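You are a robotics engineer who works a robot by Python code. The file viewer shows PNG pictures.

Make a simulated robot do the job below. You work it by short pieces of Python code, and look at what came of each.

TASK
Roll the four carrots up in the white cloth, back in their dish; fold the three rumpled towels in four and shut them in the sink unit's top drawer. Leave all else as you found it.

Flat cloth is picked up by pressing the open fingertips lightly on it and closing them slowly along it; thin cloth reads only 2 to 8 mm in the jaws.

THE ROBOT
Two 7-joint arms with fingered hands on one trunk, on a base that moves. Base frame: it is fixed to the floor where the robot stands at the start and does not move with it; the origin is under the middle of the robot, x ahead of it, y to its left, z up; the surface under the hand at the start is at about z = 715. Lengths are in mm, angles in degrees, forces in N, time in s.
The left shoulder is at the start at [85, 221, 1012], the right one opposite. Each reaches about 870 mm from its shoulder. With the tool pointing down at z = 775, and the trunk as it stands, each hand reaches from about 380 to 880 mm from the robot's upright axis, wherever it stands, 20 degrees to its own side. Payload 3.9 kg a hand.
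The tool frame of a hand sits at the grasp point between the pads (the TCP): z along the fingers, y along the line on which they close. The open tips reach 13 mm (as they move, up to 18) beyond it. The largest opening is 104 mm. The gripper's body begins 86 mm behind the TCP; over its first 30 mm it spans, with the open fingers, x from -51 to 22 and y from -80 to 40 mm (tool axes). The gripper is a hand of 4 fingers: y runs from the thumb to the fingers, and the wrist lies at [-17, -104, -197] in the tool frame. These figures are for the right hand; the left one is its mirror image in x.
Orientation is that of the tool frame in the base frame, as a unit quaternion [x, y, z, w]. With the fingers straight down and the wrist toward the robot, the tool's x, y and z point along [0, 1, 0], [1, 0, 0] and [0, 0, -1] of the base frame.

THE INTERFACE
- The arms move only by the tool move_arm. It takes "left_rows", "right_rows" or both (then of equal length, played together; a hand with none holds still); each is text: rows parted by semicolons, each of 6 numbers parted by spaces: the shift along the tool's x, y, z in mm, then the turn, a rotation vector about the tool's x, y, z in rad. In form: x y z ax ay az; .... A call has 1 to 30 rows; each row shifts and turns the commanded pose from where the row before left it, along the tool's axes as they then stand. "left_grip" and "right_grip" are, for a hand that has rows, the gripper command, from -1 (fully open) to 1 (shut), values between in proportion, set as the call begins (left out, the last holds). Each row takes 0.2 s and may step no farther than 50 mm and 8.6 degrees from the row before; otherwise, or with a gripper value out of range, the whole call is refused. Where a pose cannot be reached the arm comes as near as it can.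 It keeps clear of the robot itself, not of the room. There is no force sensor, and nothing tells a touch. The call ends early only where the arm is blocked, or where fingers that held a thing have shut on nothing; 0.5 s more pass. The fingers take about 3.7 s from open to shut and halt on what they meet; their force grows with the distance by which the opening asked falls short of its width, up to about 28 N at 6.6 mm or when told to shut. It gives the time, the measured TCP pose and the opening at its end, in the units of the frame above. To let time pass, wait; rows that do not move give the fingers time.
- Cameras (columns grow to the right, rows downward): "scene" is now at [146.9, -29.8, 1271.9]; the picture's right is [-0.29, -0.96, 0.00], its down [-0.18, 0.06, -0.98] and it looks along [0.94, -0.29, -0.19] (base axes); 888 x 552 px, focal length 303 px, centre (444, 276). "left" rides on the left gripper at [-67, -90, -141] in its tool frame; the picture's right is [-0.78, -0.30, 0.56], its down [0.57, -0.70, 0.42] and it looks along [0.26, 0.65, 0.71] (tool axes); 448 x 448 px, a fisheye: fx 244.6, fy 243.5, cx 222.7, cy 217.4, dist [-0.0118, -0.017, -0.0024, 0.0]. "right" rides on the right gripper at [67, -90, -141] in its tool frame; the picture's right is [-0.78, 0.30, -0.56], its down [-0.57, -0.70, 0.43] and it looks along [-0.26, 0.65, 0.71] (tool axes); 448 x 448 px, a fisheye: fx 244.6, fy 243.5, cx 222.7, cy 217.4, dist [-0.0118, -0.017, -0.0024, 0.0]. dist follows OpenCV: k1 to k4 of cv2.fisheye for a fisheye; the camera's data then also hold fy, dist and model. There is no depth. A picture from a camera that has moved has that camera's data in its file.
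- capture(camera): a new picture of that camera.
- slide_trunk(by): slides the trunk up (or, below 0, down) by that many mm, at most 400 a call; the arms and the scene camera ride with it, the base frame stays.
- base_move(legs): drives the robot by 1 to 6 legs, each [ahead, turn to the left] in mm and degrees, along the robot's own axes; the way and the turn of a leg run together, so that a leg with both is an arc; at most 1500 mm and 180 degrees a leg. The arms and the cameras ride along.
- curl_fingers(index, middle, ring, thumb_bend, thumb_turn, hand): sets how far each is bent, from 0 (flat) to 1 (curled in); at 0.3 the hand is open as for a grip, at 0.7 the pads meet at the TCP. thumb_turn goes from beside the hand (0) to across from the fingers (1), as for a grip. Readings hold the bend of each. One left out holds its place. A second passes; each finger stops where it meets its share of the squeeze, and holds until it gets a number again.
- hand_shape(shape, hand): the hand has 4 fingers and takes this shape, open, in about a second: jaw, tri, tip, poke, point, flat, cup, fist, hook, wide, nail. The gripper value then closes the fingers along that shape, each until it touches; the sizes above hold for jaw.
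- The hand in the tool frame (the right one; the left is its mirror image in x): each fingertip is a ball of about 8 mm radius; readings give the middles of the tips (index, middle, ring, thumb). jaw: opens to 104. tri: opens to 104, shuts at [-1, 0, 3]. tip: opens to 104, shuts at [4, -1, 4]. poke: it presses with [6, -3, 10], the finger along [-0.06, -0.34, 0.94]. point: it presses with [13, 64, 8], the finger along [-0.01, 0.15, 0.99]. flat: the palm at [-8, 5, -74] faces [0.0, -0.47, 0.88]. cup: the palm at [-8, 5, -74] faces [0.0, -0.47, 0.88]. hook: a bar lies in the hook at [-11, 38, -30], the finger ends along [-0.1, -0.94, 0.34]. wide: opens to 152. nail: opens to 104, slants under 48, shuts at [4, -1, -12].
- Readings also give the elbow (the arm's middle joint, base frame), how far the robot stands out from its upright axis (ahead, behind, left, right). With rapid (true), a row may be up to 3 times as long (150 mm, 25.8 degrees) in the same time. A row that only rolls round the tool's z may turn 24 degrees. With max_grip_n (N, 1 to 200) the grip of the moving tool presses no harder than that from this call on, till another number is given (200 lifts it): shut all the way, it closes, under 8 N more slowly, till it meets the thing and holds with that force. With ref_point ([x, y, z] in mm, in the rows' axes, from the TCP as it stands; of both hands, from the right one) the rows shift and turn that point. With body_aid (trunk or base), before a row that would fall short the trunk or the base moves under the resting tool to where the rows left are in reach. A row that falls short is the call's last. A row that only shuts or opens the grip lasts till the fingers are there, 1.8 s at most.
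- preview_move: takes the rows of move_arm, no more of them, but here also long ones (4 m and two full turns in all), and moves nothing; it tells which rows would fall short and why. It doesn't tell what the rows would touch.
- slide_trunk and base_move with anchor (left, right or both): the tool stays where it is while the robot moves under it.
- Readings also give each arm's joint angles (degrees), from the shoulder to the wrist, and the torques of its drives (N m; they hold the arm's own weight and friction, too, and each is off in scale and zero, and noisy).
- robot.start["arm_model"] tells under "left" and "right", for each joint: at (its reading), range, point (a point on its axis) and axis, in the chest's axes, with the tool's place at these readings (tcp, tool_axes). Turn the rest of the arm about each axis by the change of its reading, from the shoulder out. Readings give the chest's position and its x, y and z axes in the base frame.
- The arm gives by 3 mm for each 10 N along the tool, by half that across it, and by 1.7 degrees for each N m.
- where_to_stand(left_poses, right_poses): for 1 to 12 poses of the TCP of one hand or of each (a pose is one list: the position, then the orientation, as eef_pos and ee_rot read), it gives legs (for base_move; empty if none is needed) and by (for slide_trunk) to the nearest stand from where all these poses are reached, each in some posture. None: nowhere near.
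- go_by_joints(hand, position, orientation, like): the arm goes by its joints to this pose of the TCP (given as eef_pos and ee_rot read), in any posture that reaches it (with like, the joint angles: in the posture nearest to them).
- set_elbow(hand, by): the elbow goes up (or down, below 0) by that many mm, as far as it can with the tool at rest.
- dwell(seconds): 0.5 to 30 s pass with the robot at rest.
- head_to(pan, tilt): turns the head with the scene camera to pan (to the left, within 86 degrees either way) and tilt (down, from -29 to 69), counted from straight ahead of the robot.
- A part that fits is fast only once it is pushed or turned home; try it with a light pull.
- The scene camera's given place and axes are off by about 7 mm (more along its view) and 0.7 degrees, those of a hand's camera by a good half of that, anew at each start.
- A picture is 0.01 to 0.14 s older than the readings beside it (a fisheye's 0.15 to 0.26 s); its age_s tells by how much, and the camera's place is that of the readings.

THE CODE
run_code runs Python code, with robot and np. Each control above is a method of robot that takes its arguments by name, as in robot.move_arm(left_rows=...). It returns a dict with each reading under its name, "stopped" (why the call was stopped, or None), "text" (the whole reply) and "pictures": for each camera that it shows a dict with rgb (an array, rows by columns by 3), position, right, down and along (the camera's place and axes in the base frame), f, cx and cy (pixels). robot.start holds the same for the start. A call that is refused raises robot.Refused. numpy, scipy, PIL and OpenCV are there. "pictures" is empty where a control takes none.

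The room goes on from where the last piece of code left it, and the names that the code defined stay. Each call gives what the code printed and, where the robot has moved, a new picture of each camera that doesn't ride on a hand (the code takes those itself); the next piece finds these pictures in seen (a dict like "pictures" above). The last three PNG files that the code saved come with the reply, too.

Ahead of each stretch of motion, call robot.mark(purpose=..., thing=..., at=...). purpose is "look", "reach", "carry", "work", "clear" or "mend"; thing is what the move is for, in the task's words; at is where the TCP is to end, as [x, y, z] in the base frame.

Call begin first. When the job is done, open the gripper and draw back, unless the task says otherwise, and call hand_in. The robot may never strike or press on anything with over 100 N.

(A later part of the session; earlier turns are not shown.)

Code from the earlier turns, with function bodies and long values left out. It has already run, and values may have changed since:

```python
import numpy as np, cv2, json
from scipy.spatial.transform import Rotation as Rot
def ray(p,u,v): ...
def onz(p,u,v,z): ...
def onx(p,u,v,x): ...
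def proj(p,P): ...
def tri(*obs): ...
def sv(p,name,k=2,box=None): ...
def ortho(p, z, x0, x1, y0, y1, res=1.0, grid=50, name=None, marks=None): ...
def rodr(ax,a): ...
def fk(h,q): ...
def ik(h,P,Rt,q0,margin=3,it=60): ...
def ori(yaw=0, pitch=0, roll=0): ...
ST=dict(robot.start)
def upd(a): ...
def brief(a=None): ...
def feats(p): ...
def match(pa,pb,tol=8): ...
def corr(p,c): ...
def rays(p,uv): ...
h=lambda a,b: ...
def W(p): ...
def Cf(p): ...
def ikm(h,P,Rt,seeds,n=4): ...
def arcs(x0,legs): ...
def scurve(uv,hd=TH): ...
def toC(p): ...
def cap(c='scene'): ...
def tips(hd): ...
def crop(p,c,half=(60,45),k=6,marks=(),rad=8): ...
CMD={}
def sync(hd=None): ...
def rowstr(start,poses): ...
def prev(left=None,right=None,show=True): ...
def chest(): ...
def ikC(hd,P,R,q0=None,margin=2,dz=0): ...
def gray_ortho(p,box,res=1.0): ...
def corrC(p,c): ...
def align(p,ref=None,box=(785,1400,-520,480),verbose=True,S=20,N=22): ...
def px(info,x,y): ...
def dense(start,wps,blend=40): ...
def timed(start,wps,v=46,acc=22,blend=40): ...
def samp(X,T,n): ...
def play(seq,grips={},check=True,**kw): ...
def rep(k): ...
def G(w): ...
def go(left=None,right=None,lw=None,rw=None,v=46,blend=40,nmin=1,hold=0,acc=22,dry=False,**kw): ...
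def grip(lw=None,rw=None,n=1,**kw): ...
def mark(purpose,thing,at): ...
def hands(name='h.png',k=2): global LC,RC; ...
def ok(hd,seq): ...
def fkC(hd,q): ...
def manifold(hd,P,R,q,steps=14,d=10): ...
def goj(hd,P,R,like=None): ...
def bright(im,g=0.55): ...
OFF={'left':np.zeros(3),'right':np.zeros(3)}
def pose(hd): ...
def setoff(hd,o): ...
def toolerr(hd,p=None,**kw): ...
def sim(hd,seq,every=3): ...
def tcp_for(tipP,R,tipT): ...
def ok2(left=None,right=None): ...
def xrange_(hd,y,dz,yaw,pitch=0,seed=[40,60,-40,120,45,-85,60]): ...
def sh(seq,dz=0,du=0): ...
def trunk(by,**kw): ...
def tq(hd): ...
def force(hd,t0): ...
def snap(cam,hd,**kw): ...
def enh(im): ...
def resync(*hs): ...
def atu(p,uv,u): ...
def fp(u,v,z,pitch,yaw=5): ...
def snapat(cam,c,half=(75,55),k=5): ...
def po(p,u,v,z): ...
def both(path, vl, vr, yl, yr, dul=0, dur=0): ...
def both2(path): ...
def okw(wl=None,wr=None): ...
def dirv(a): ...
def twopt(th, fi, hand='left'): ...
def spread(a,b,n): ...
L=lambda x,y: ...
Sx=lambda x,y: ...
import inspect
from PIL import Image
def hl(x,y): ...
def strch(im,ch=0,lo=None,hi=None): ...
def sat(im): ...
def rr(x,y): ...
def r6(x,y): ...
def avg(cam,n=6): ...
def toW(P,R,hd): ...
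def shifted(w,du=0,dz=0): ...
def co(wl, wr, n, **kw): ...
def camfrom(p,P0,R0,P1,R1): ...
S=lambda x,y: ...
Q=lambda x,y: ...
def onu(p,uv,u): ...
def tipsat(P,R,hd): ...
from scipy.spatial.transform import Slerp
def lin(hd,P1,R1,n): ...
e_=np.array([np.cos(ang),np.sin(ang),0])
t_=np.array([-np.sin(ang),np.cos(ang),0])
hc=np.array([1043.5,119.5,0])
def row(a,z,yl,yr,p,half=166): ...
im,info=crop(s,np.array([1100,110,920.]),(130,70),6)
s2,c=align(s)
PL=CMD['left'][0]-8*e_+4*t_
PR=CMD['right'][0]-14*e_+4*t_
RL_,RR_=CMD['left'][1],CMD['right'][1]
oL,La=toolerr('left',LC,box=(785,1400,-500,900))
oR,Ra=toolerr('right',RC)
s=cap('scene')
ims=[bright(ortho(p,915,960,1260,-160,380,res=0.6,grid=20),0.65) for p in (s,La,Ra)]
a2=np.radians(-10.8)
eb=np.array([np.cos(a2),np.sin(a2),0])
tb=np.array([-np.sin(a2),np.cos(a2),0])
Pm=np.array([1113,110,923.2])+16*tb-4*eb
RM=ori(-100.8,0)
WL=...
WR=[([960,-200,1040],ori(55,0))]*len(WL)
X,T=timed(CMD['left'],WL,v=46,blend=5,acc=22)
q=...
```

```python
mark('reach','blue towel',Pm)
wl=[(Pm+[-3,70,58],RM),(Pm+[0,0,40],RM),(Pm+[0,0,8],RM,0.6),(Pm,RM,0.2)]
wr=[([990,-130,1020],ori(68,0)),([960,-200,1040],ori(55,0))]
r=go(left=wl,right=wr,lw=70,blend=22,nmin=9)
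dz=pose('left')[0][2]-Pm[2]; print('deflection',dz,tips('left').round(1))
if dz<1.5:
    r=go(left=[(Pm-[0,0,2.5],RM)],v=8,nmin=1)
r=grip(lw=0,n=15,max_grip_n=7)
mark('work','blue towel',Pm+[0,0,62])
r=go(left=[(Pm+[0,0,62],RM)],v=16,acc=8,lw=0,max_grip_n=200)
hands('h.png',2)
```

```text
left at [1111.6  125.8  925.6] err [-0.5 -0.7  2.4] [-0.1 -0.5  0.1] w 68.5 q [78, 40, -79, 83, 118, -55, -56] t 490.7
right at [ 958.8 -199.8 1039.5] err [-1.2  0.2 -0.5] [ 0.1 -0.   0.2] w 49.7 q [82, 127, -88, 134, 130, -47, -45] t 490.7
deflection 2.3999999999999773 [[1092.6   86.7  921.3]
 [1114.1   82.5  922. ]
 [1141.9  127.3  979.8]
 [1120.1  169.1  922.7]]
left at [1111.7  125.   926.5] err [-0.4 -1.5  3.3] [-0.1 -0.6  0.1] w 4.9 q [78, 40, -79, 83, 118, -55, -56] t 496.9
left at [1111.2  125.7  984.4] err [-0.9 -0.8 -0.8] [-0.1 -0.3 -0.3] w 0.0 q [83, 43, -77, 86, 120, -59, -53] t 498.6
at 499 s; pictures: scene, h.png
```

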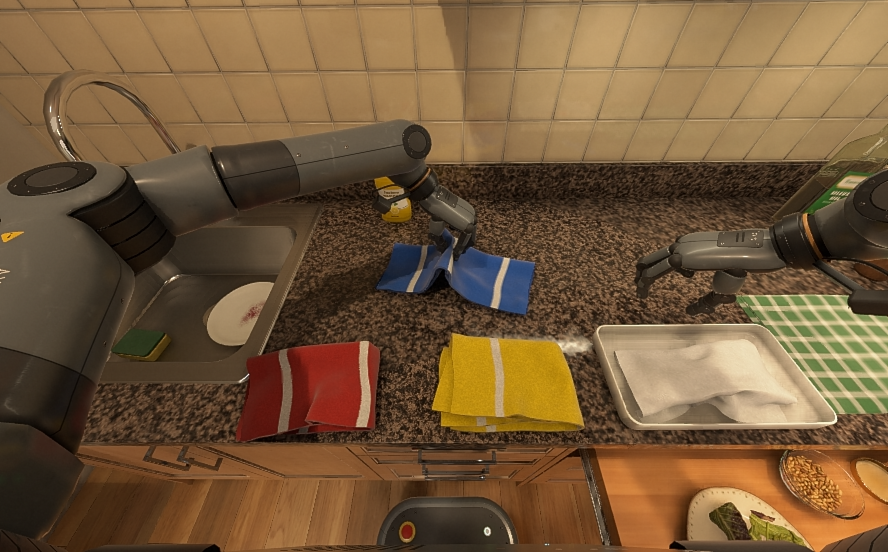

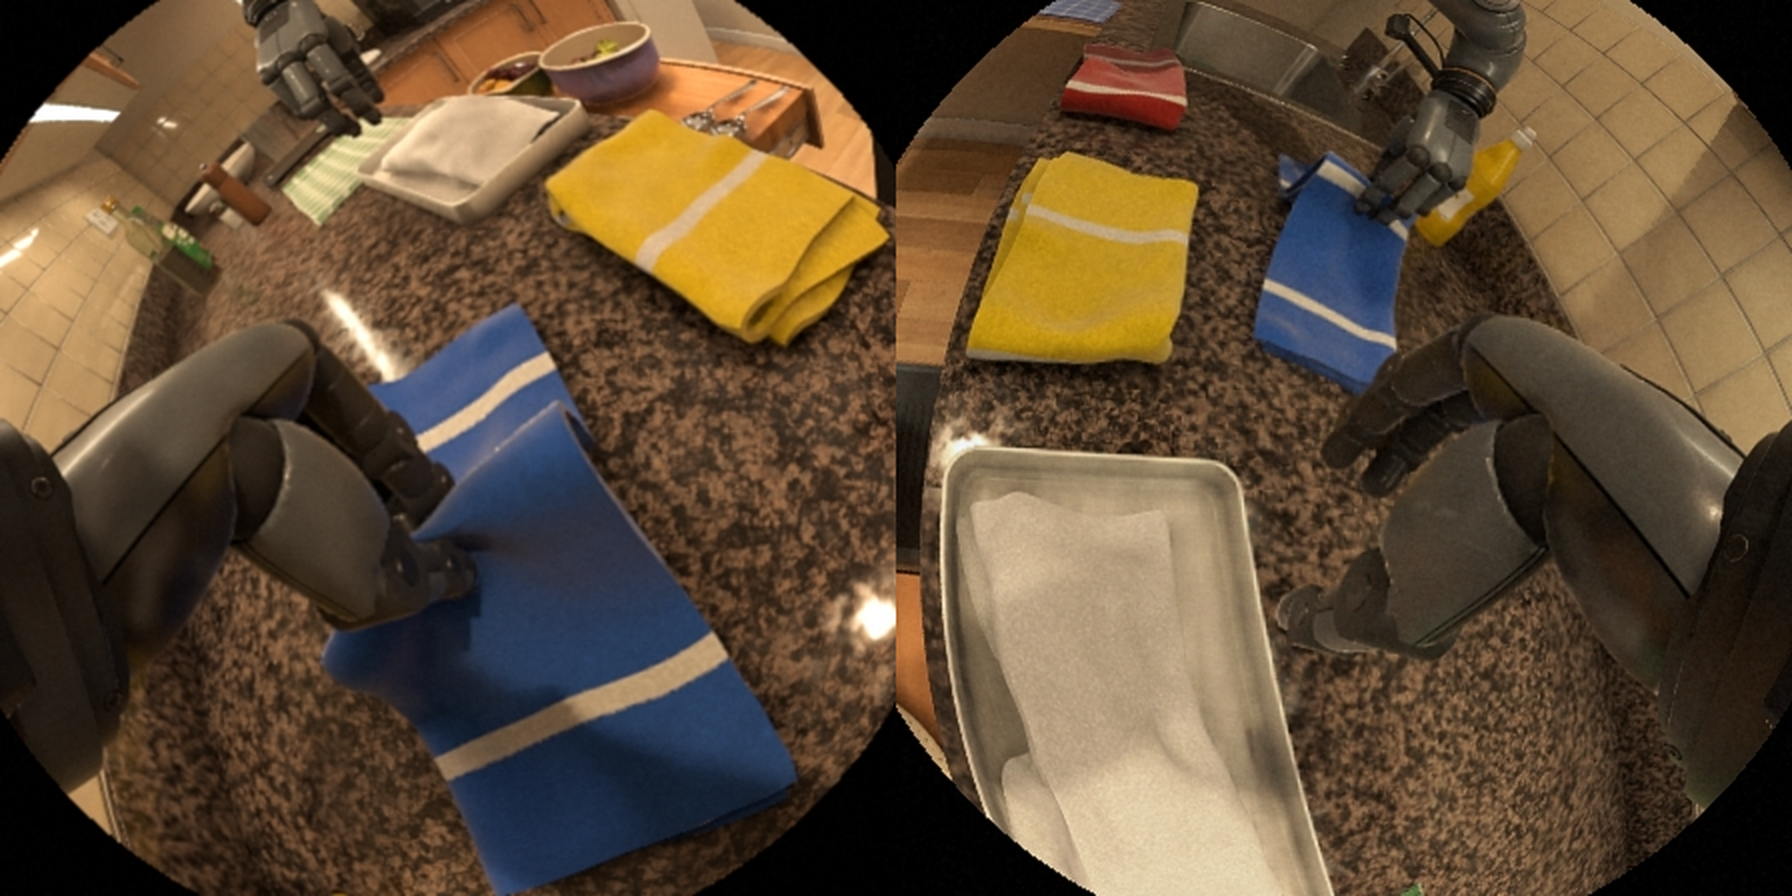

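```python
mark('work','blue towel',[1042,400,1140])
wl=[(Pm+[-12,12,195],ori(-99,-4),0.7),([1055,280,1152],ori(-94,-20),0.7),([1042,400,1142],ori(-90,-34),0.55)]
r=go(left=wl,blend=70,acc=11)
hands('h.png',2)
s=cap('scene')
im,info=crop(s,np.array([1040,410,1030.]),(90,75),6); Image.fromarray(bright(im,0.6)).save('c.png')
```

```text
left at [1041.3  400.3 1141.7] err [-0.7  0.3 -0.3] [-0.1 -0.2 -0.2] w 0.0 q [99, 81, -80, 112, 114, -89, -39] t 502.2
at 504 s; pictures: scene, h.png, c.png
```

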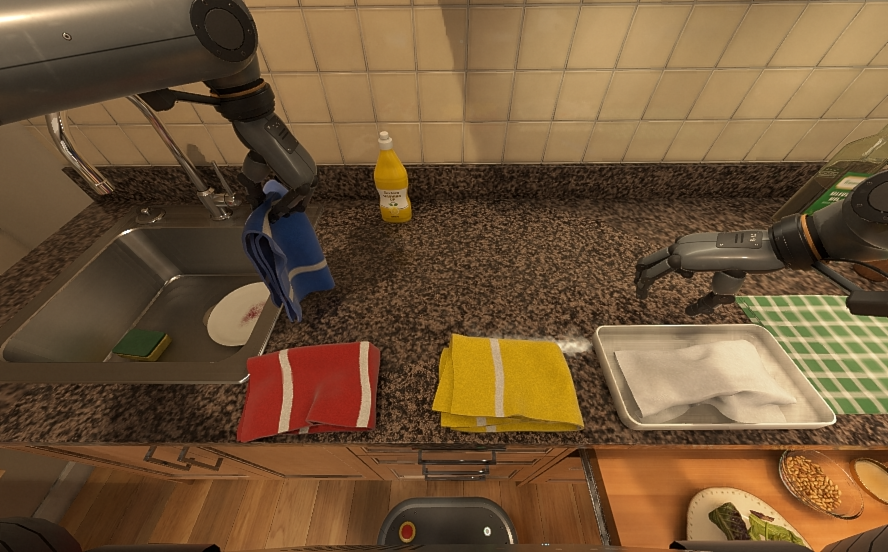

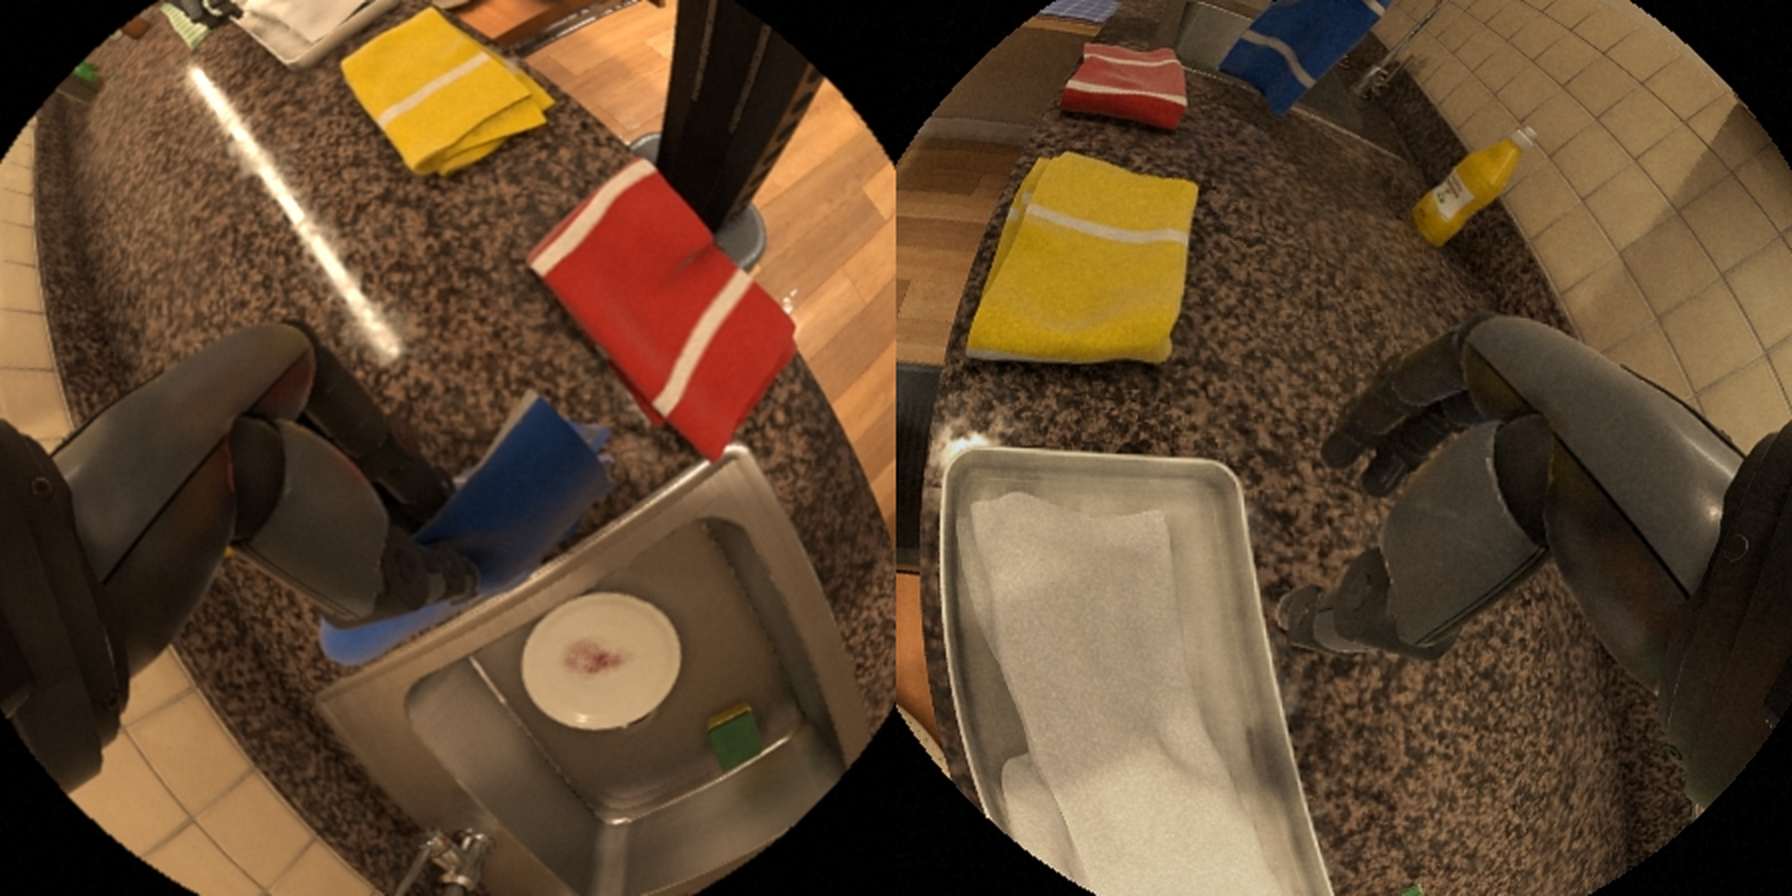

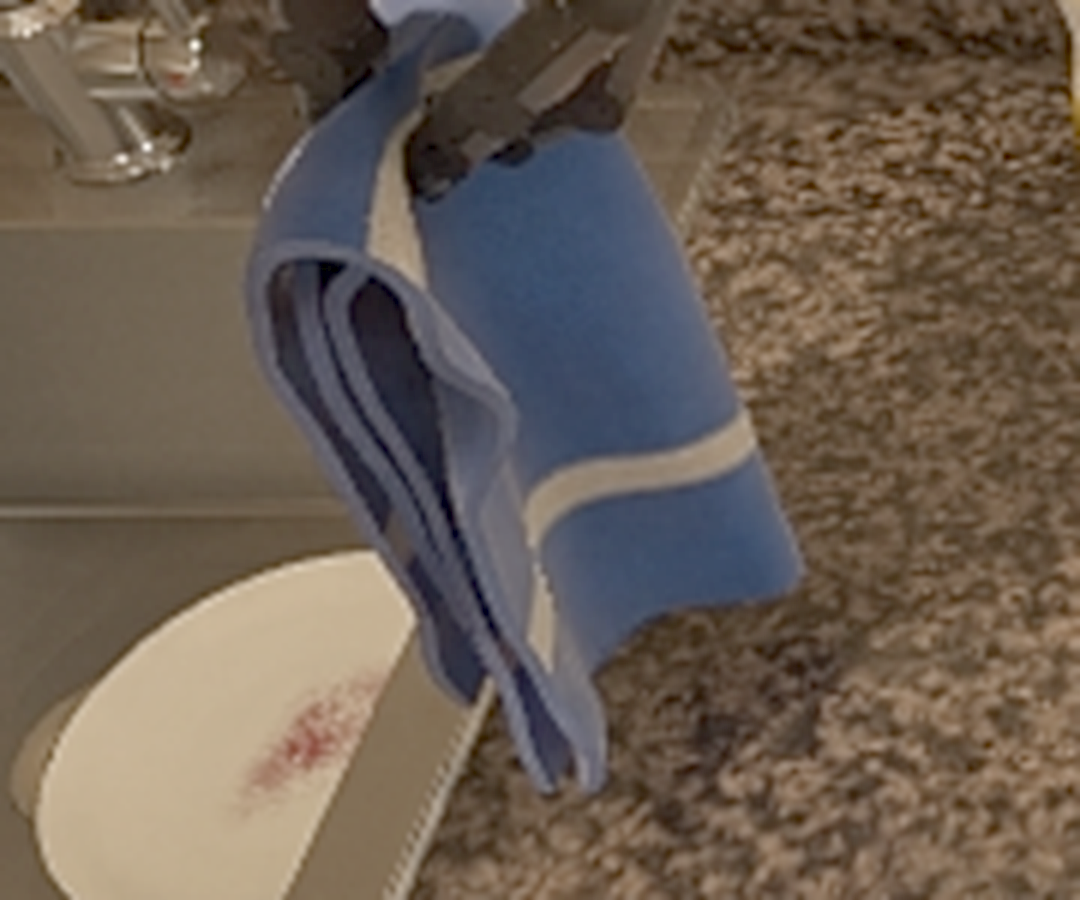

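```python
mark('work','blue towel',[1046,92,955])
rest=[([1044,386,1110],ori(-90,-38),0.6),([1046,320,1094],ori(-90,-40),0.7),([1046,250,1074],ori(-90,-40),0.7),([1046,138,990],ori(-90,-33),0.6),([1046,92,955],ori(-90,-28),0.5)]
r=go(left=rest,blend=30,acc=10)
hands('h.png',2)
s=cap('scene')
im,info=crop(s,np.array([1046,190,920.]),(90,60),7); Image.fromarray(bright(im,0.6)).save('c.png')
```

```text
left at [1045.1   91.4  954.1] err [-0.9 -0.6 -0.9] [ 0.3 -0.2 -0.5] w 0.0 q [92, 32, -88, 95, 96, -67, -11] t 507.9
at 508 s; pictures: scene, h.png, c.png
```

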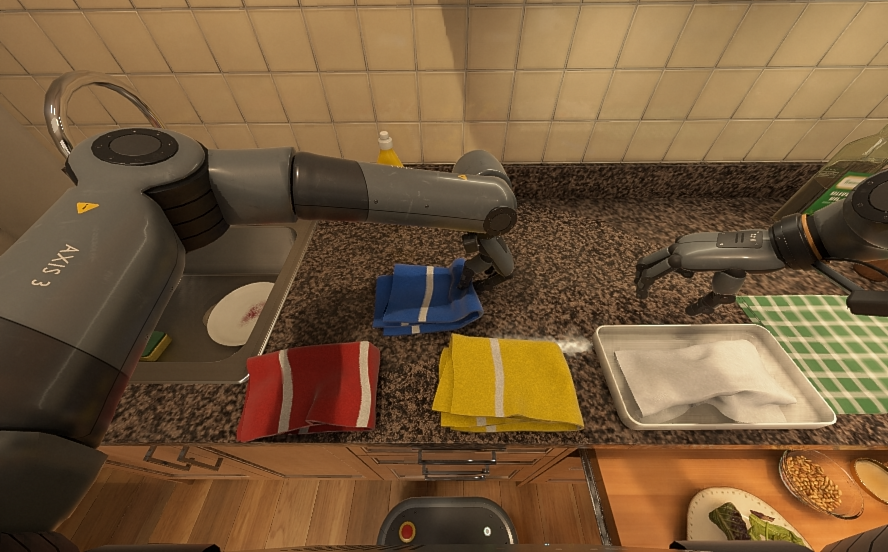

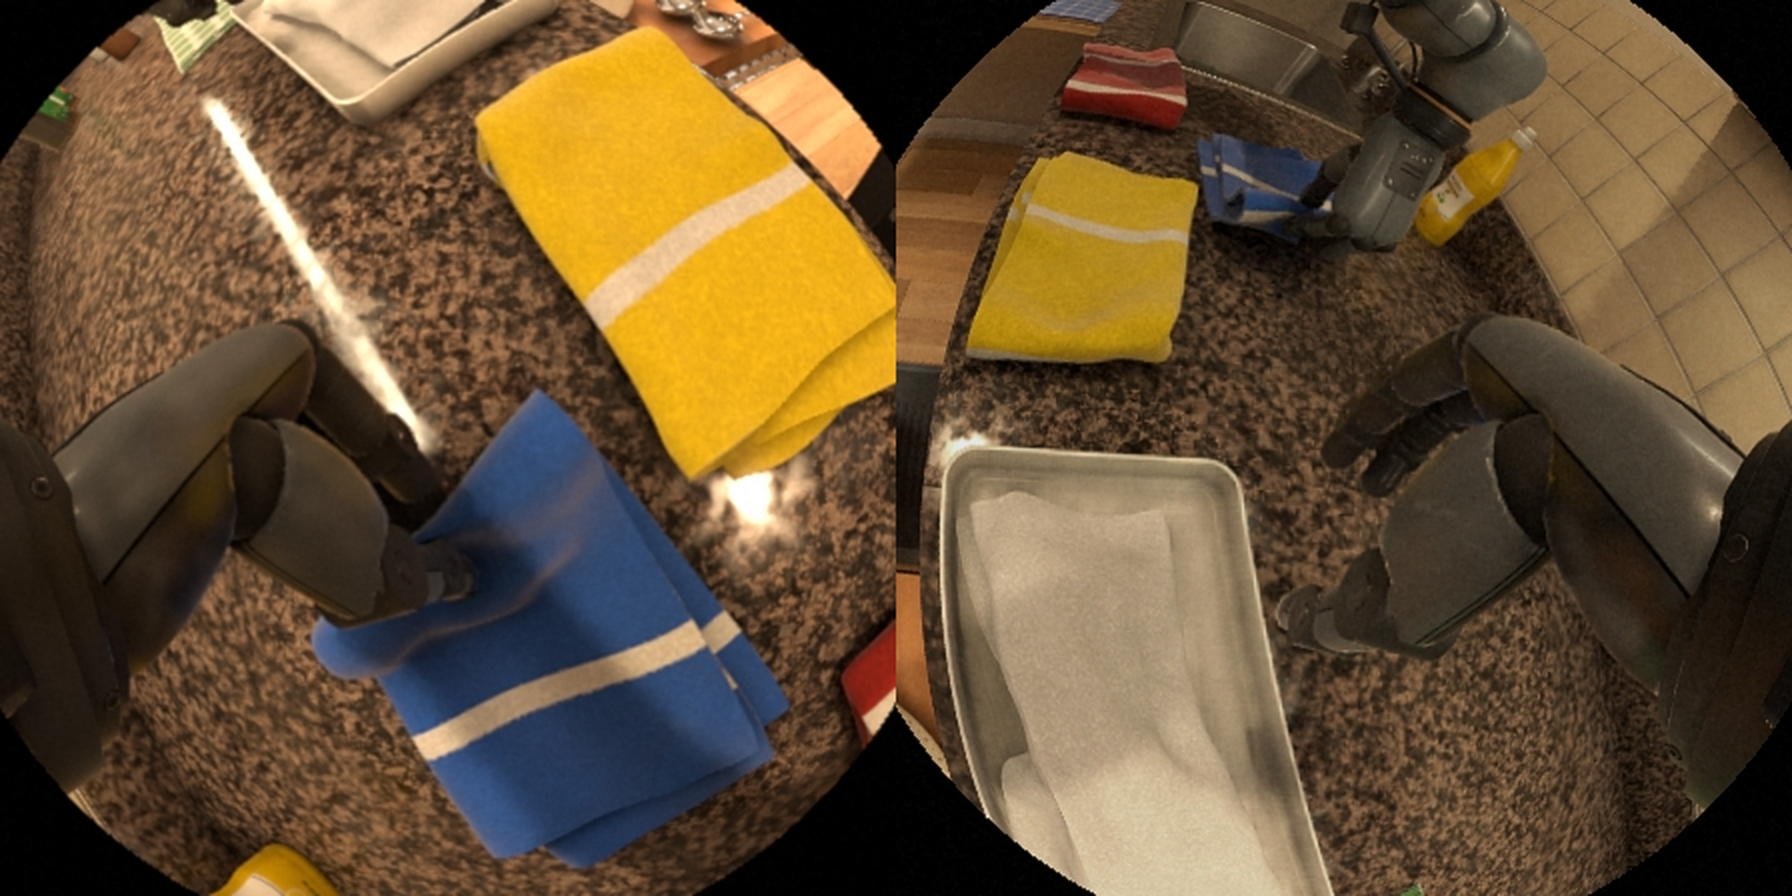

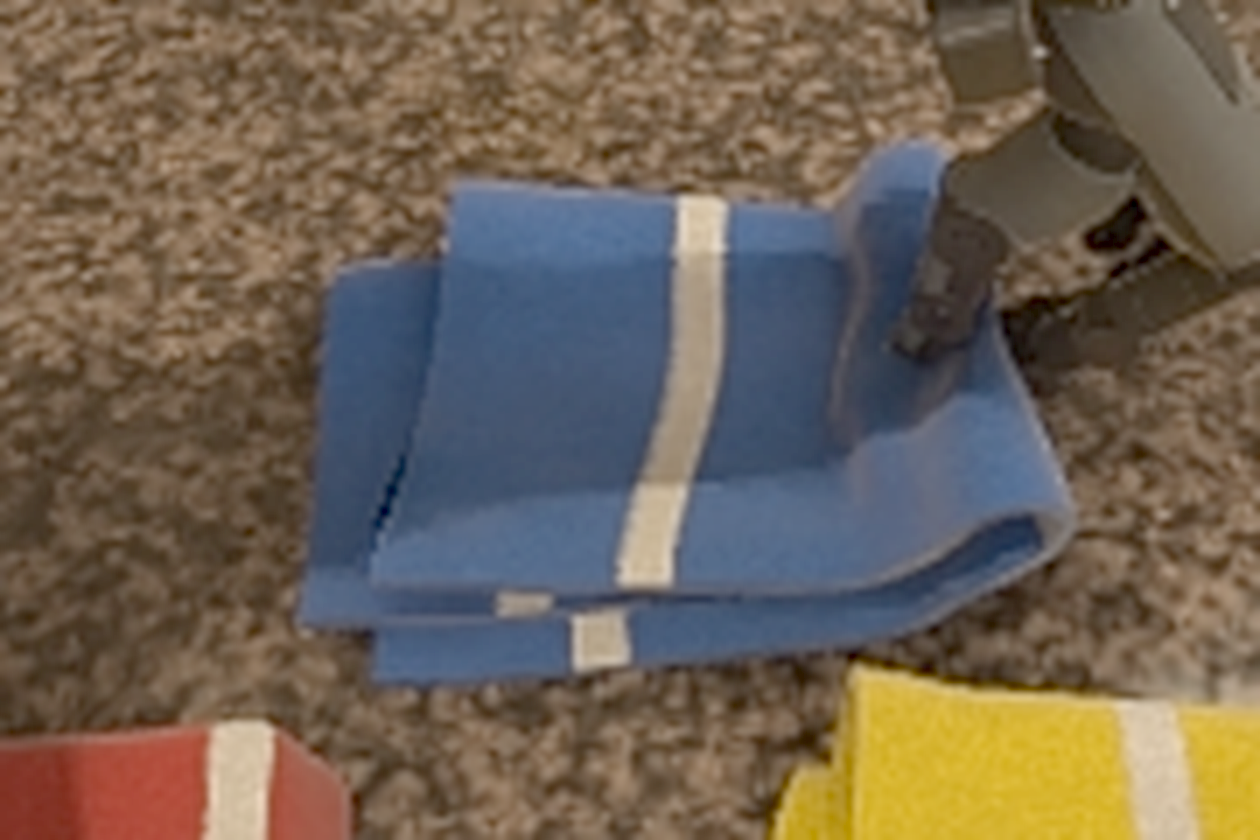

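```python
mark('clear','blue towel',[1030,50,1020])
r=go(left=[([1046,82,953],ori(-90,-27))],lw=44,nmin=6)
r=go(left=[([1046,52,965],ori(-90,-22),0.5),([1030,48,1020],ori(-75,-8))],lw=48,blend=20,acc=12)
hands('h.png',2)
s=avg('scene'); s,c=align(s); SQ=s
Image.fromarray(bright(ortho(s,922,760,1160,-120,520,res=0.45,grid=20),0.7)).save('o.png')
```

```text
left at [1045.    81.6  952.7] err [-1.  -0.4 -0.3] [-0.  -0.1 -0.3] w 44.7 q [91, 31, -87, 94, 96, -66, -11] t 509.4
left at [1029.2   48.3 1020.4] err [-0.8  0.3  0.4] [-0.  -0.1 -0.1] w 47.2 q [91, 43, -82, 110, 90, -52, 11] t 511.1
n 247 med 0.04 c [ 0.   -0.06  0.01 -0.66 -0.03 -0.2 ]
at 511 s; pictures: scene, h.png, o.png
```

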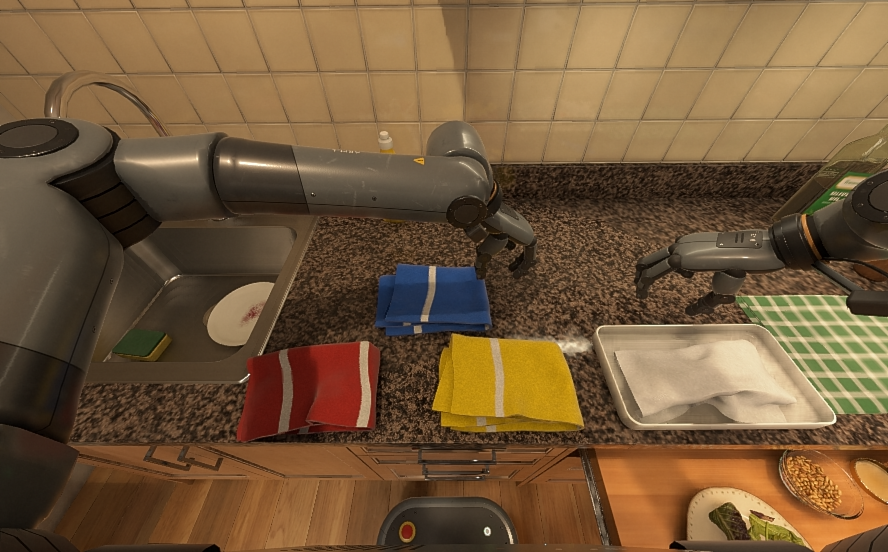

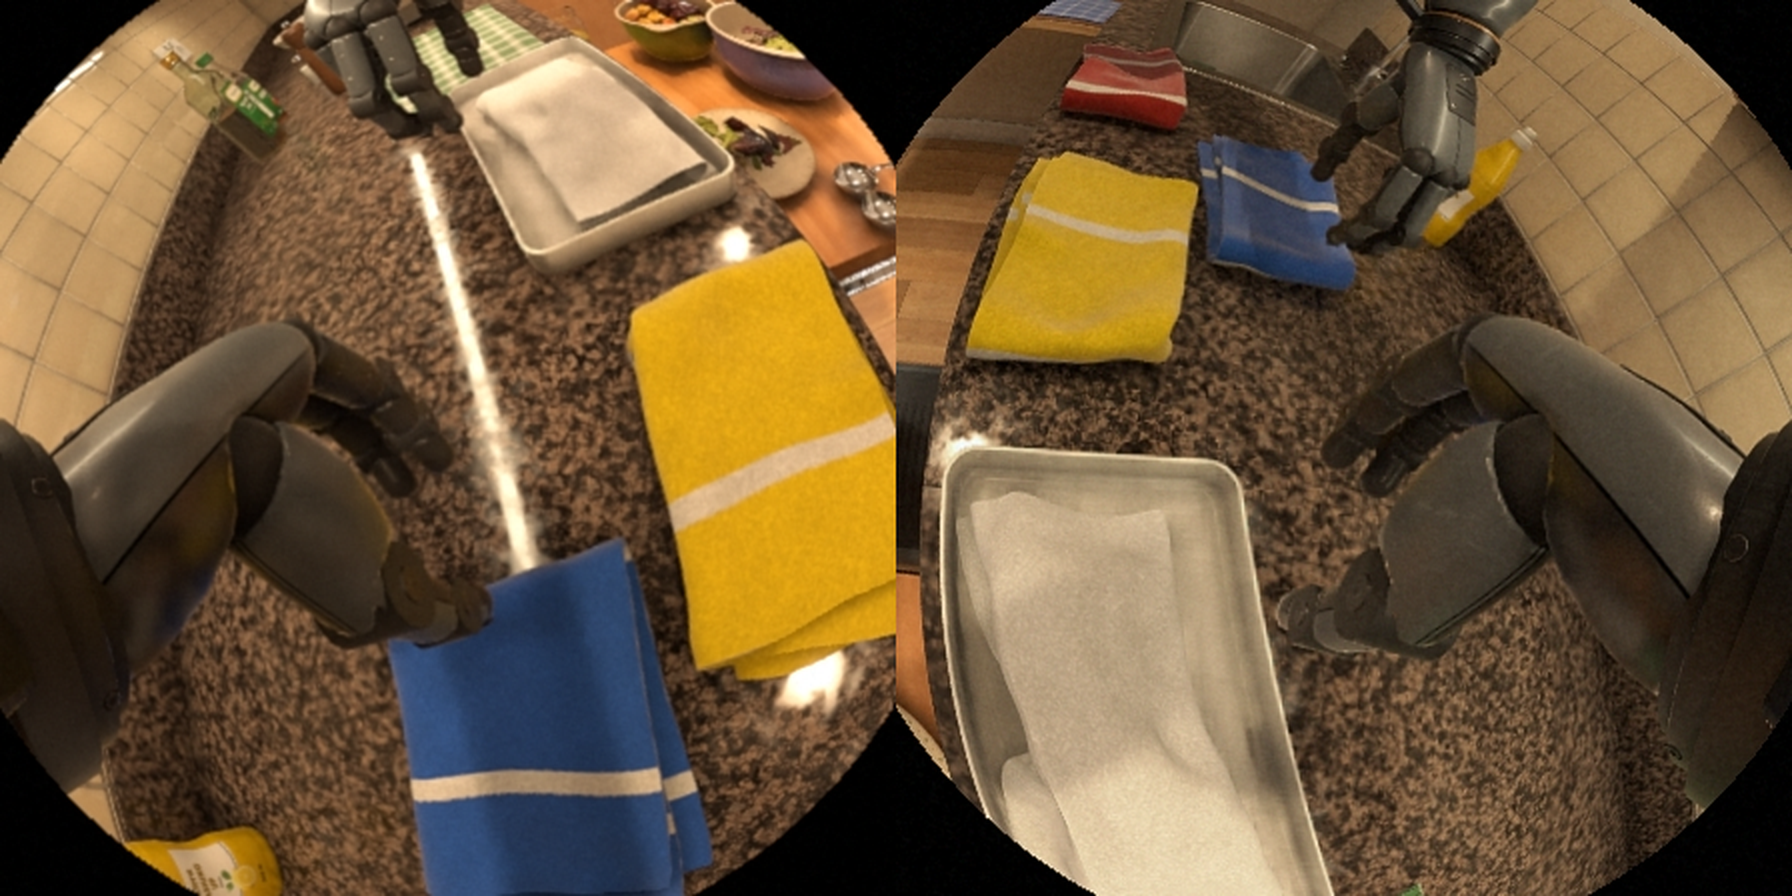

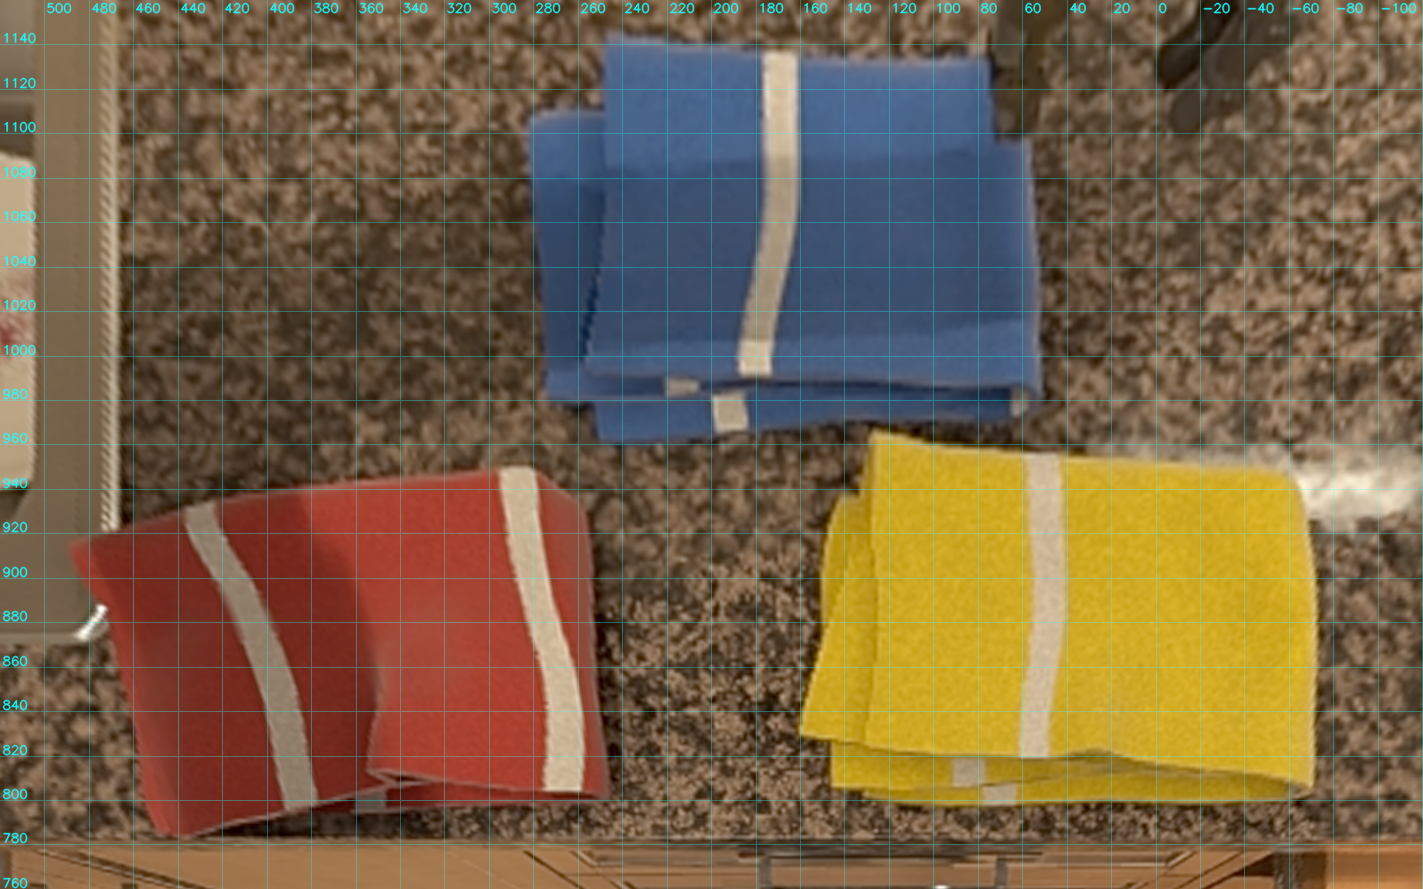

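```python
Bnow=Cf(np.r_[ST['robot x, y, heading'][:2],0]); print(Bnow)
def prevB(hd,w,B,dz=0,start=None):
    ww=shifted(w,B-Bnow[0],dz)
    t=prev(*( ([(np.array(p[0],float),p[1]) for p in ww],None) if hd=='left' else (None,[(np.array(p[0],float),p[1]) for p in ww])),show=False)
    return 'OK' if 'every row is in reach' in t else [l[:200] for l in t.split('\n') if 'short' in l]
for B in (250,300,350):
  for pit in (45,60,75):
    w=[([B+420,0,950],ori(15,pit*0.6)),([740,116,820],ori(0,pit)),([795,116,800],ori(0,pit))]+[([u,116,800],ori(0,pit)) for u in (740,690,640,590,540,490)]
    print(B,pit,prevB('right',w,B))
```

```text
[542.99589852 140.89249159   0.        ]
250 45 ['right hand would fall short: row 1, 2, 3, 4, 5, 6, 7, 8, 9 (row 1: joint 4, 5 at its end (1 is at the shoulder); short by 140.0 mm and 31.0 degrees; another posture of the arm reaches the last pose; w']
250 60 ['right hand would fall short: row 1, 2, 3, 4, 5, 6, 7, 8, 9 (row 1: joint 4, 5 at its end (1 is at the shoulder); short by 147.0 mm and 35.0 degrees; another posture of the arm reaches the last pose; w']
250 75 ['right hand would fall short: row 1, 2, 3, 4, 5, 6, 7, 8, 9 (row 1: joint 4, 5 at its end (1 is at the shoulder); short by 151.0 mm and 41.0 degrees; another posture of the arm reaches the last pose; w']
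300 45 ['right hand would fall short: row 1, 2, 3, 4, 5, 6, 7, 8, 9 (row 1: joint 4, 5 at its end (1 is at the shoulder); short by 140.0 mm and 31.0 degrees; no clear posture reaches the last pose from here; i']
300 60 ['right hand would fall short: row 1, 2, 3, 4, 5, 6, 7, 8, 9 (row 1: joint 4, 5 at its end (1 is at the shoulder); short by 147.0 mm and 35.0 degrees; no clear posture reaches the last pose from here; i']
300 75 ['right hand would fall short: row 1, 2, 3, 4, 5, 6, 7, 8, 9 (row 1: joint 4, 5 at its end (1 is at the shoulder); short by 151.0 mm and 41.0 degrees; no clear posture reaches the last pose from here; i']
350 45 ['right hand would fall short: row 1, 2, 3, 4, 5, 6, 7, 8, 9 (row 1: joint 4, 5 at its end (1 is at the shoulder); short by 140.0 mm and 31.0 degrees; no clear posture reaches the last pose from here; i']
350 60 ['right hand would fall short: row 1, 2, 3, 4, 5, 6, 7, 8, 9 (row 1: joint 4, 5 at its end (1 is at the shoulder); short by 147.0 mm and 35.0 degrees; no clear posture reaches the last pose from here; i']
350 75 ['right hand would fall short: row 1, 2, 3, 4, 5, 6, 7, 8, 9 (row 1: joint 4, 5 at its end (1 is at the shoulder); short by 151.0 mm and 41.0 degrees; no clear posture reaches the last pose from here; i']
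at 511 s; pictures: scene
```

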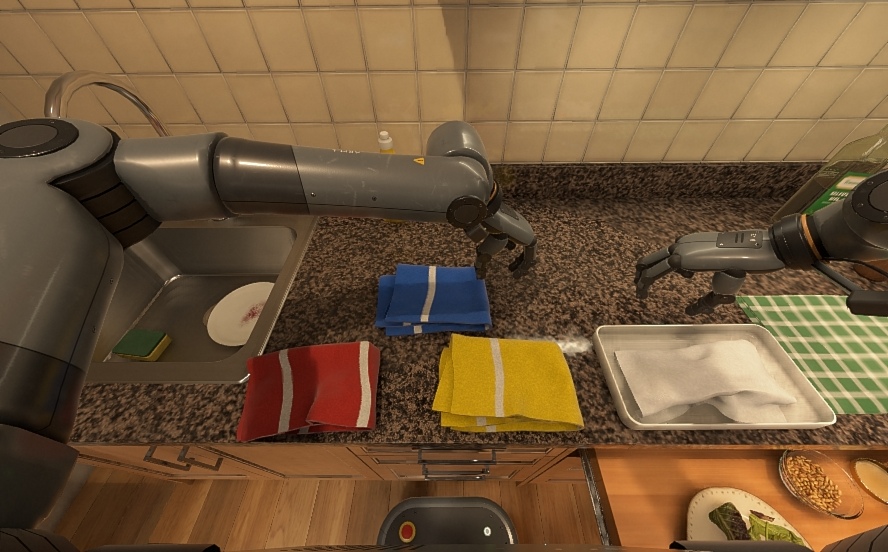

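```python
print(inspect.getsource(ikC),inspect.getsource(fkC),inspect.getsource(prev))
for hd in ('left','right'):
  for dz in (0,80,160):
    for pit in (30,50,70):
        q=np.array(ST[hd+'_joint angles']); out=[]
        P0,R0=CMD[hd]
        w=[([Bnow[0]+620,116+(100 if hd=='left' else -100),900-dz],ori(0,pit*0.6))]+[([Bnow[0]+x,116,800-dz],ori(0,pit)) for x in (600,500,450,400,350,300,250,200)]
        Pp,Rp=P0,R0
        for P,R in w:
            sl=Slerp([0,1],Rot.from_matrix([Rp,R]))
            for t in np.linspace(0,1,6)[1:]:
                q,e=ikC(hd,Pp+(np.array(P)-Pp)*t-OFF[hd],sl(t).as_matrix(),q)
            Pp,Rp=np.array(P,float),R
            out.append(f'{P[0]-Bnow[0]:.0f}:{"ok" if e<2 else int(e)}/{q[3]:.0f}')
        print(hd,dz,pit,' '.join(out[1:]))
```

```text
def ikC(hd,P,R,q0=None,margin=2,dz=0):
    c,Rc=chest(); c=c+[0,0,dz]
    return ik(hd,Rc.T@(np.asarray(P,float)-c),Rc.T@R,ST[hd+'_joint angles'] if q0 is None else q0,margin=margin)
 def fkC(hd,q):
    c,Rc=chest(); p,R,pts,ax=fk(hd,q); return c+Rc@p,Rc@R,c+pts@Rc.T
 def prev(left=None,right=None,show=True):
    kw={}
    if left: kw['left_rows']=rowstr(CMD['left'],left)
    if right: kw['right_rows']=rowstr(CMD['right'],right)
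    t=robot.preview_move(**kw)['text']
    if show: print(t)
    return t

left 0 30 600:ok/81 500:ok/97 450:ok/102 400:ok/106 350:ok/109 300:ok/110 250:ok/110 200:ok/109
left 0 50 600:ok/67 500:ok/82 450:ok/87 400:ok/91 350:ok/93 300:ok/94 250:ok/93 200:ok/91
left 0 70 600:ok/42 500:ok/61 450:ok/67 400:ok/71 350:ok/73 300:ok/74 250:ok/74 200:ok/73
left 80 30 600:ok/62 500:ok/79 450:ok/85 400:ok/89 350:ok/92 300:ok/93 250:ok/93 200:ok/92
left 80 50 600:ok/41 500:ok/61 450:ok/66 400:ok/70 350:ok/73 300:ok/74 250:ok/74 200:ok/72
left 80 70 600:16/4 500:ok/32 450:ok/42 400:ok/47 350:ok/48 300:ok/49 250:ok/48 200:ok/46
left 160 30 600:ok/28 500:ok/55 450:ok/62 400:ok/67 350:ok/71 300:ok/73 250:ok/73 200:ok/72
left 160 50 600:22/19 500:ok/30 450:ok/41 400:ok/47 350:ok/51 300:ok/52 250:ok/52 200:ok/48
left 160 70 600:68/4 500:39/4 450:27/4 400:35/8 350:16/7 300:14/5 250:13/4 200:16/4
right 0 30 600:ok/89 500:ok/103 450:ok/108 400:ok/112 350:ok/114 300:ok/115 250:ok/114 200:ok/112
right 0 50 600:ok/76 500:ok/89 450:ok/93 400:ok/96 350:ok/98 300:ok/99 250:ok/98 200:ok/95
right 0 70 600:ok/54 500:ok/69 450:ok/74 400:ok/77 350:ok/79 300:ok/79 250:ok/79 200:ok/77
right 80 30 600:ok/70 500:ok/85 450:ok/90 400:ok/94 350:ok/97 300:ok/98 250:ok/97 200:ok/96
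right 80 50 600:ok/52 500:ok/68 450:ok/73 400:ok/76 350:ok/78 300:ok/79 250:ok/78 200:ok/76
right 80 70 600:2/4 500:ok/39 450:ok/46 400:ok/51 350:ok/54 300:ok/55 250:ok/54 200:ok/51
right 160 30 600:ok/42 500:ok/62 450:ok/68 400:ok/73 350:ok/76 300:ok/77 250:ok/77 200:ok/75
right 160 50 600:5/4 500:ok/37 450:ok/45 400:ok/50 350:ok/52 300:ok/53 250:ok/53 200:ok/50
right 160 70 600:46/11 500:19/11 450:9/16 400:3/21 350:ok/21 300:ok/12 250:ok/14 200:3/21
at 511 s; pictures: none, as the robot has not moved
```

```python
q=np.array(ST['right_joint angles']); Pp,Rp=CMD['right']; du=Bnow[0]-200
for P,R in [([700,-60,1000],ori(25,15)),([720,90,850],ori(0,45)),([795,110,800],ori(0,55)),([650,110,800],ori(0,55)),([495,110,800],ori(0,55))]:
    P=np.array(P,float)+[du,0,0]; sl=Slerp([0,1],Rot.from_matrix([Rp,R]))
    for t in np.linspace(0,1,9)[1:]: q,e=ikC('right',Pp+(P-Pp)*t-OFF['right'],sl(t).as_matrix(),q)
    Pp,Rp=P,R; J=fkC('right',q)[2]-[du,0,0]; print((P-[du,0,0]).round(),q.round().astype(int),round(e,1),'elb',J[3].round(),'j6',J[5].round())
RT=ori(0,0)
mark('reach','blue towel',[1050,162,930])
setoff('left',np.array([-6.5,0,-4.5])); sync()
r=go(left=[([1040,130,1010],ori(-25,0)),([1050,162,962],RT)],lw=72,blend=30)
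oL,La=toolerr('left',avg('left'),box=(785,1400,-500,900))
hands('h.png',2)
Image.fromarray(bright(ortho(La,922,920,1180,0,330,res=0.4,grid=20,marks=tips('left')[[0,1,3]]),0.7)).save('o.png')
```

```text
[ 700.  -60. 1000.] [-27 145  13 136 162  18 -31] 16.5 elb [ 376. -254. 1435.] j6 [ 564. -163. 1155.]
[720.  90. 850.] [-64 145  40 137 162  51 -38] 168.0 elb [ 440. -268. 1361.] j6 [ 514.  -98. 1065.]
[795. 110. 800.] [-64 145  41 136 162  54 -40] 241.3 elb [ 440. -268. 1361.] j6 [ 526. -100. 1067.]
[650. 110. 800.] [-64 145  38 142 162  52 -40] 214.7 elb [ 440. -269. 1360.] j6 [ 483.  -96. 1059.]
[495. 110. 800.] [-64 145  34 142 162  39 -38] 248.8 elb [ 439. -270. 1359.] j6 [ 475. -109. 1051.]
left at [1049.9  161.8  962.2] err [-0.1 -0.2  0.2] [ 0.  -0.3 -0.2] w 71.8 q [79, 54, -91, 127, 39, -76, 102] t 514.0
n 81 med 0.05 c [-0.68  0.81 -0.11 -5.6  -2.47 -1.8 ]
left camera says TCP shift [-7.5 -4.3 -3.8] OFF [-6.5  0.  -4.5]
at 514 s; pictures: scene, h.png, o.png
```

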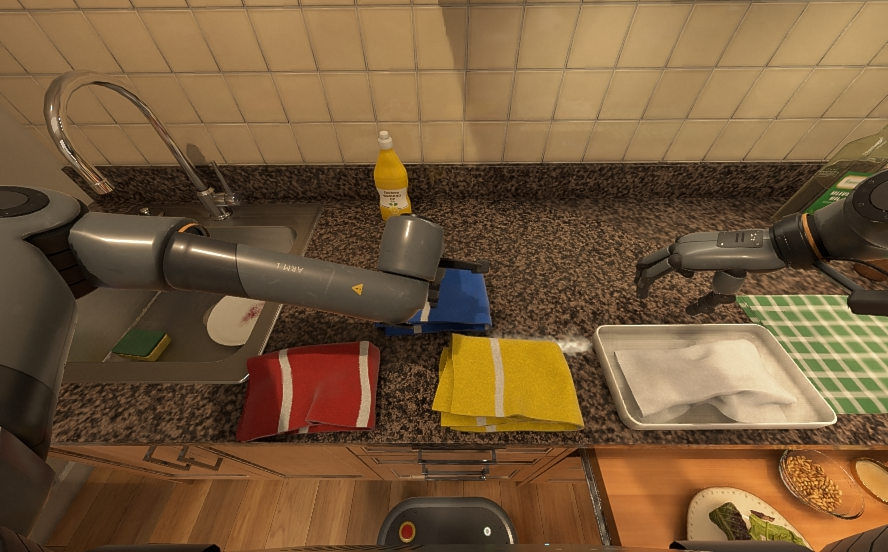

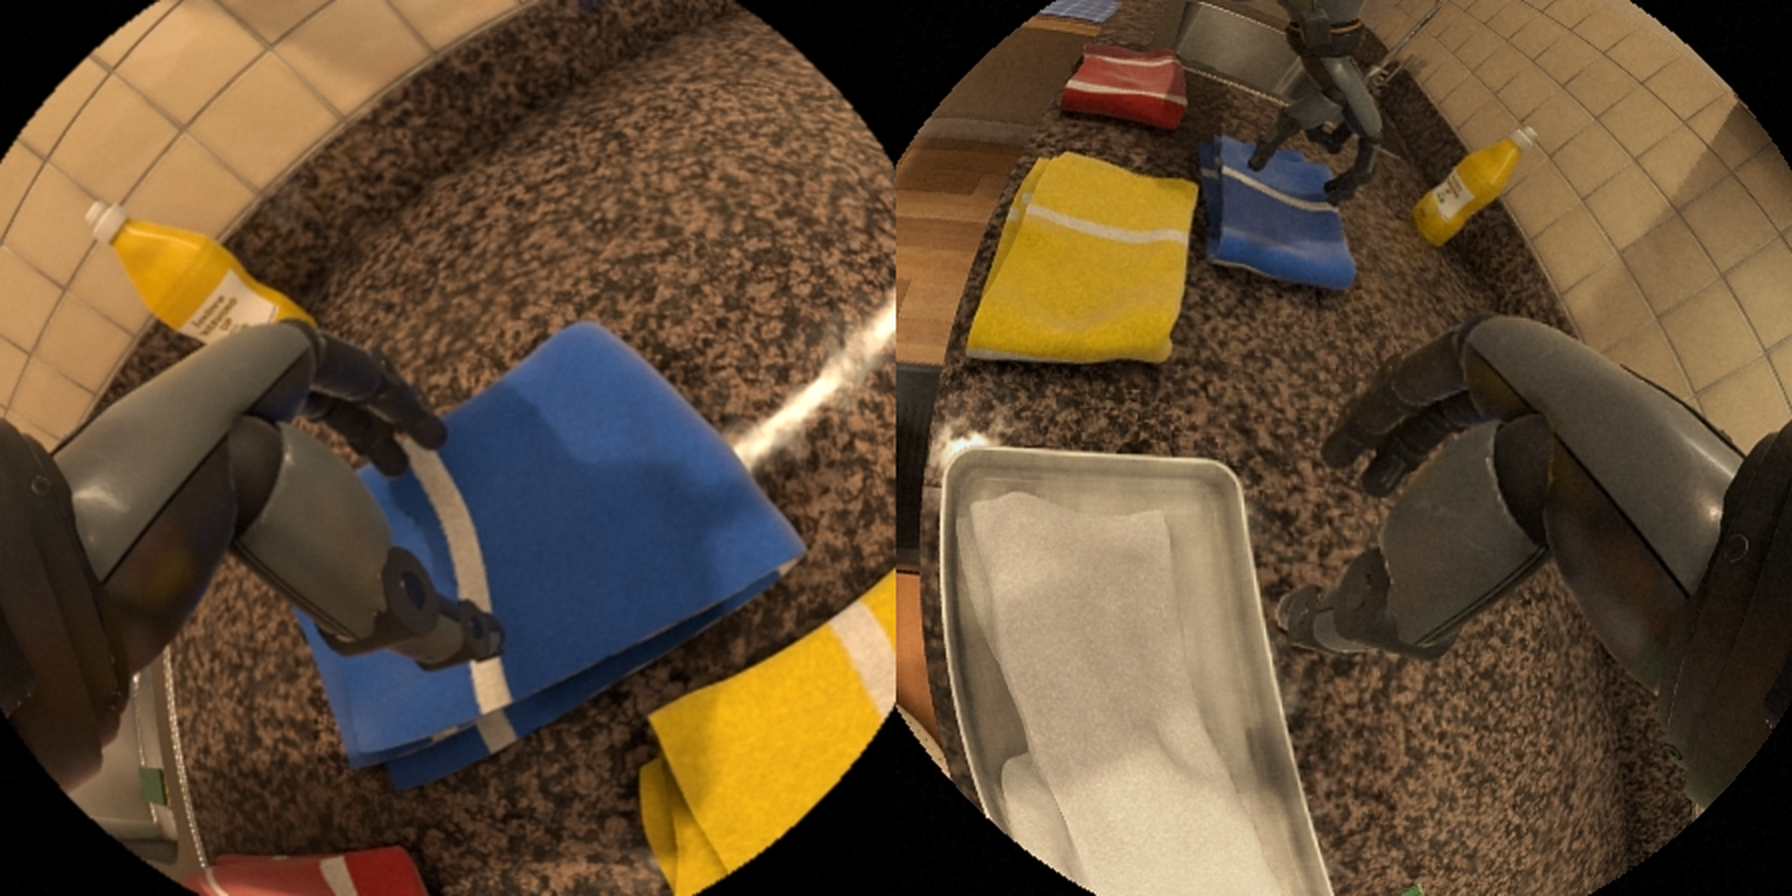

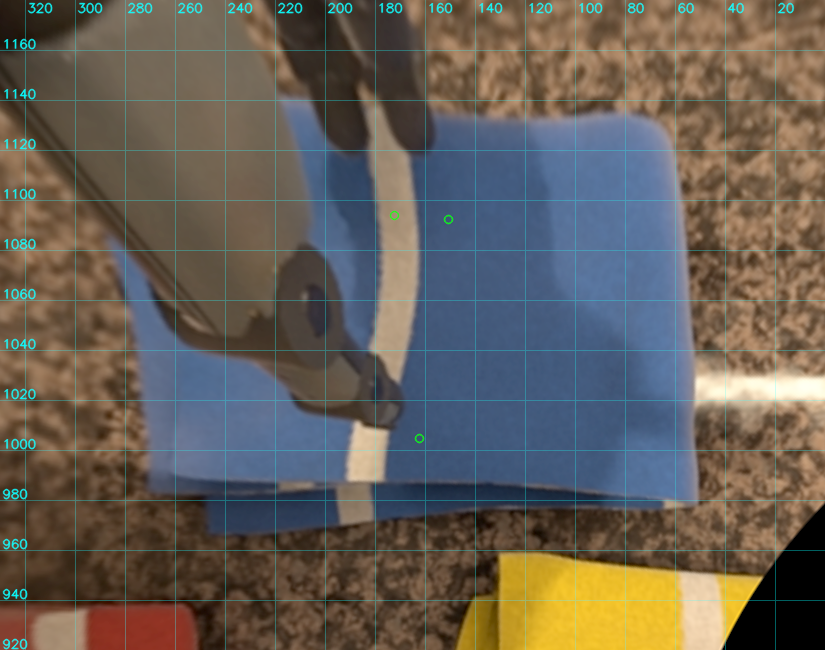

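```python
setoff('left',np.array([-7.5,-4.0,-3.8])); sync()
Pt=np.array([1053,160,928.0])
r=go(left=[(Pt+[0,0,8],RT),(Pt,RT,0.4)],v=14,acc=8,blend=4)
dz=pose('left')[0][2]-Pt[2]; print('deflection',dz,tips('left').round(1))
if dz<2.2:
    Pt[2]-=3; r=go(left=[(Pt,RT)],v=8,nmin=1)
r=grip(lw=0,n=15,max_grip_n=7)
mark('carry','blue towel',Pt+[0,0,50])
r=go(left=[(Pt+[0,0,50],RT)],v=14,acc=7,lw=0,max_grip_n=200)
hands('h.png',2)
a,i1=crop(RC,np.array([1053,160,950.]),(60,45),10); Image.fromarray(bright(a,0.6)).save('c.png')
```

```text
left at [1053.5  159.5  932.2] err [ 0.5 -0.5  4.2] [-0.1 -0.4 -0. ] w 72.0 q [76, 52, -93, 124, 35, -74, 102] t 515.5
deflection 4.2000000000000455 [[1095.9  148.8  929.2]
 [1097.5  170.4  927.9]
 [1045.6  189.8  986.7]
 [1008.6  159.9  929.4]]
left at [1053.8  158.8  932. ] err [ 0.8 -1.2  4. ] [-0.1 -0.2 -0. ] w 12.0 q [76, 52, -93, 124, 35, -74, 102] t 522.0
left at [1052.9  159.6  977.5] err [-0.1 -0.4 -0.5] [-0.   0.2  0.1] w 0.4 q [80, 54, -90, 127, 42, -76, 100] t 523.5
at 524 s; pictures: scene, h.png, c.png
```

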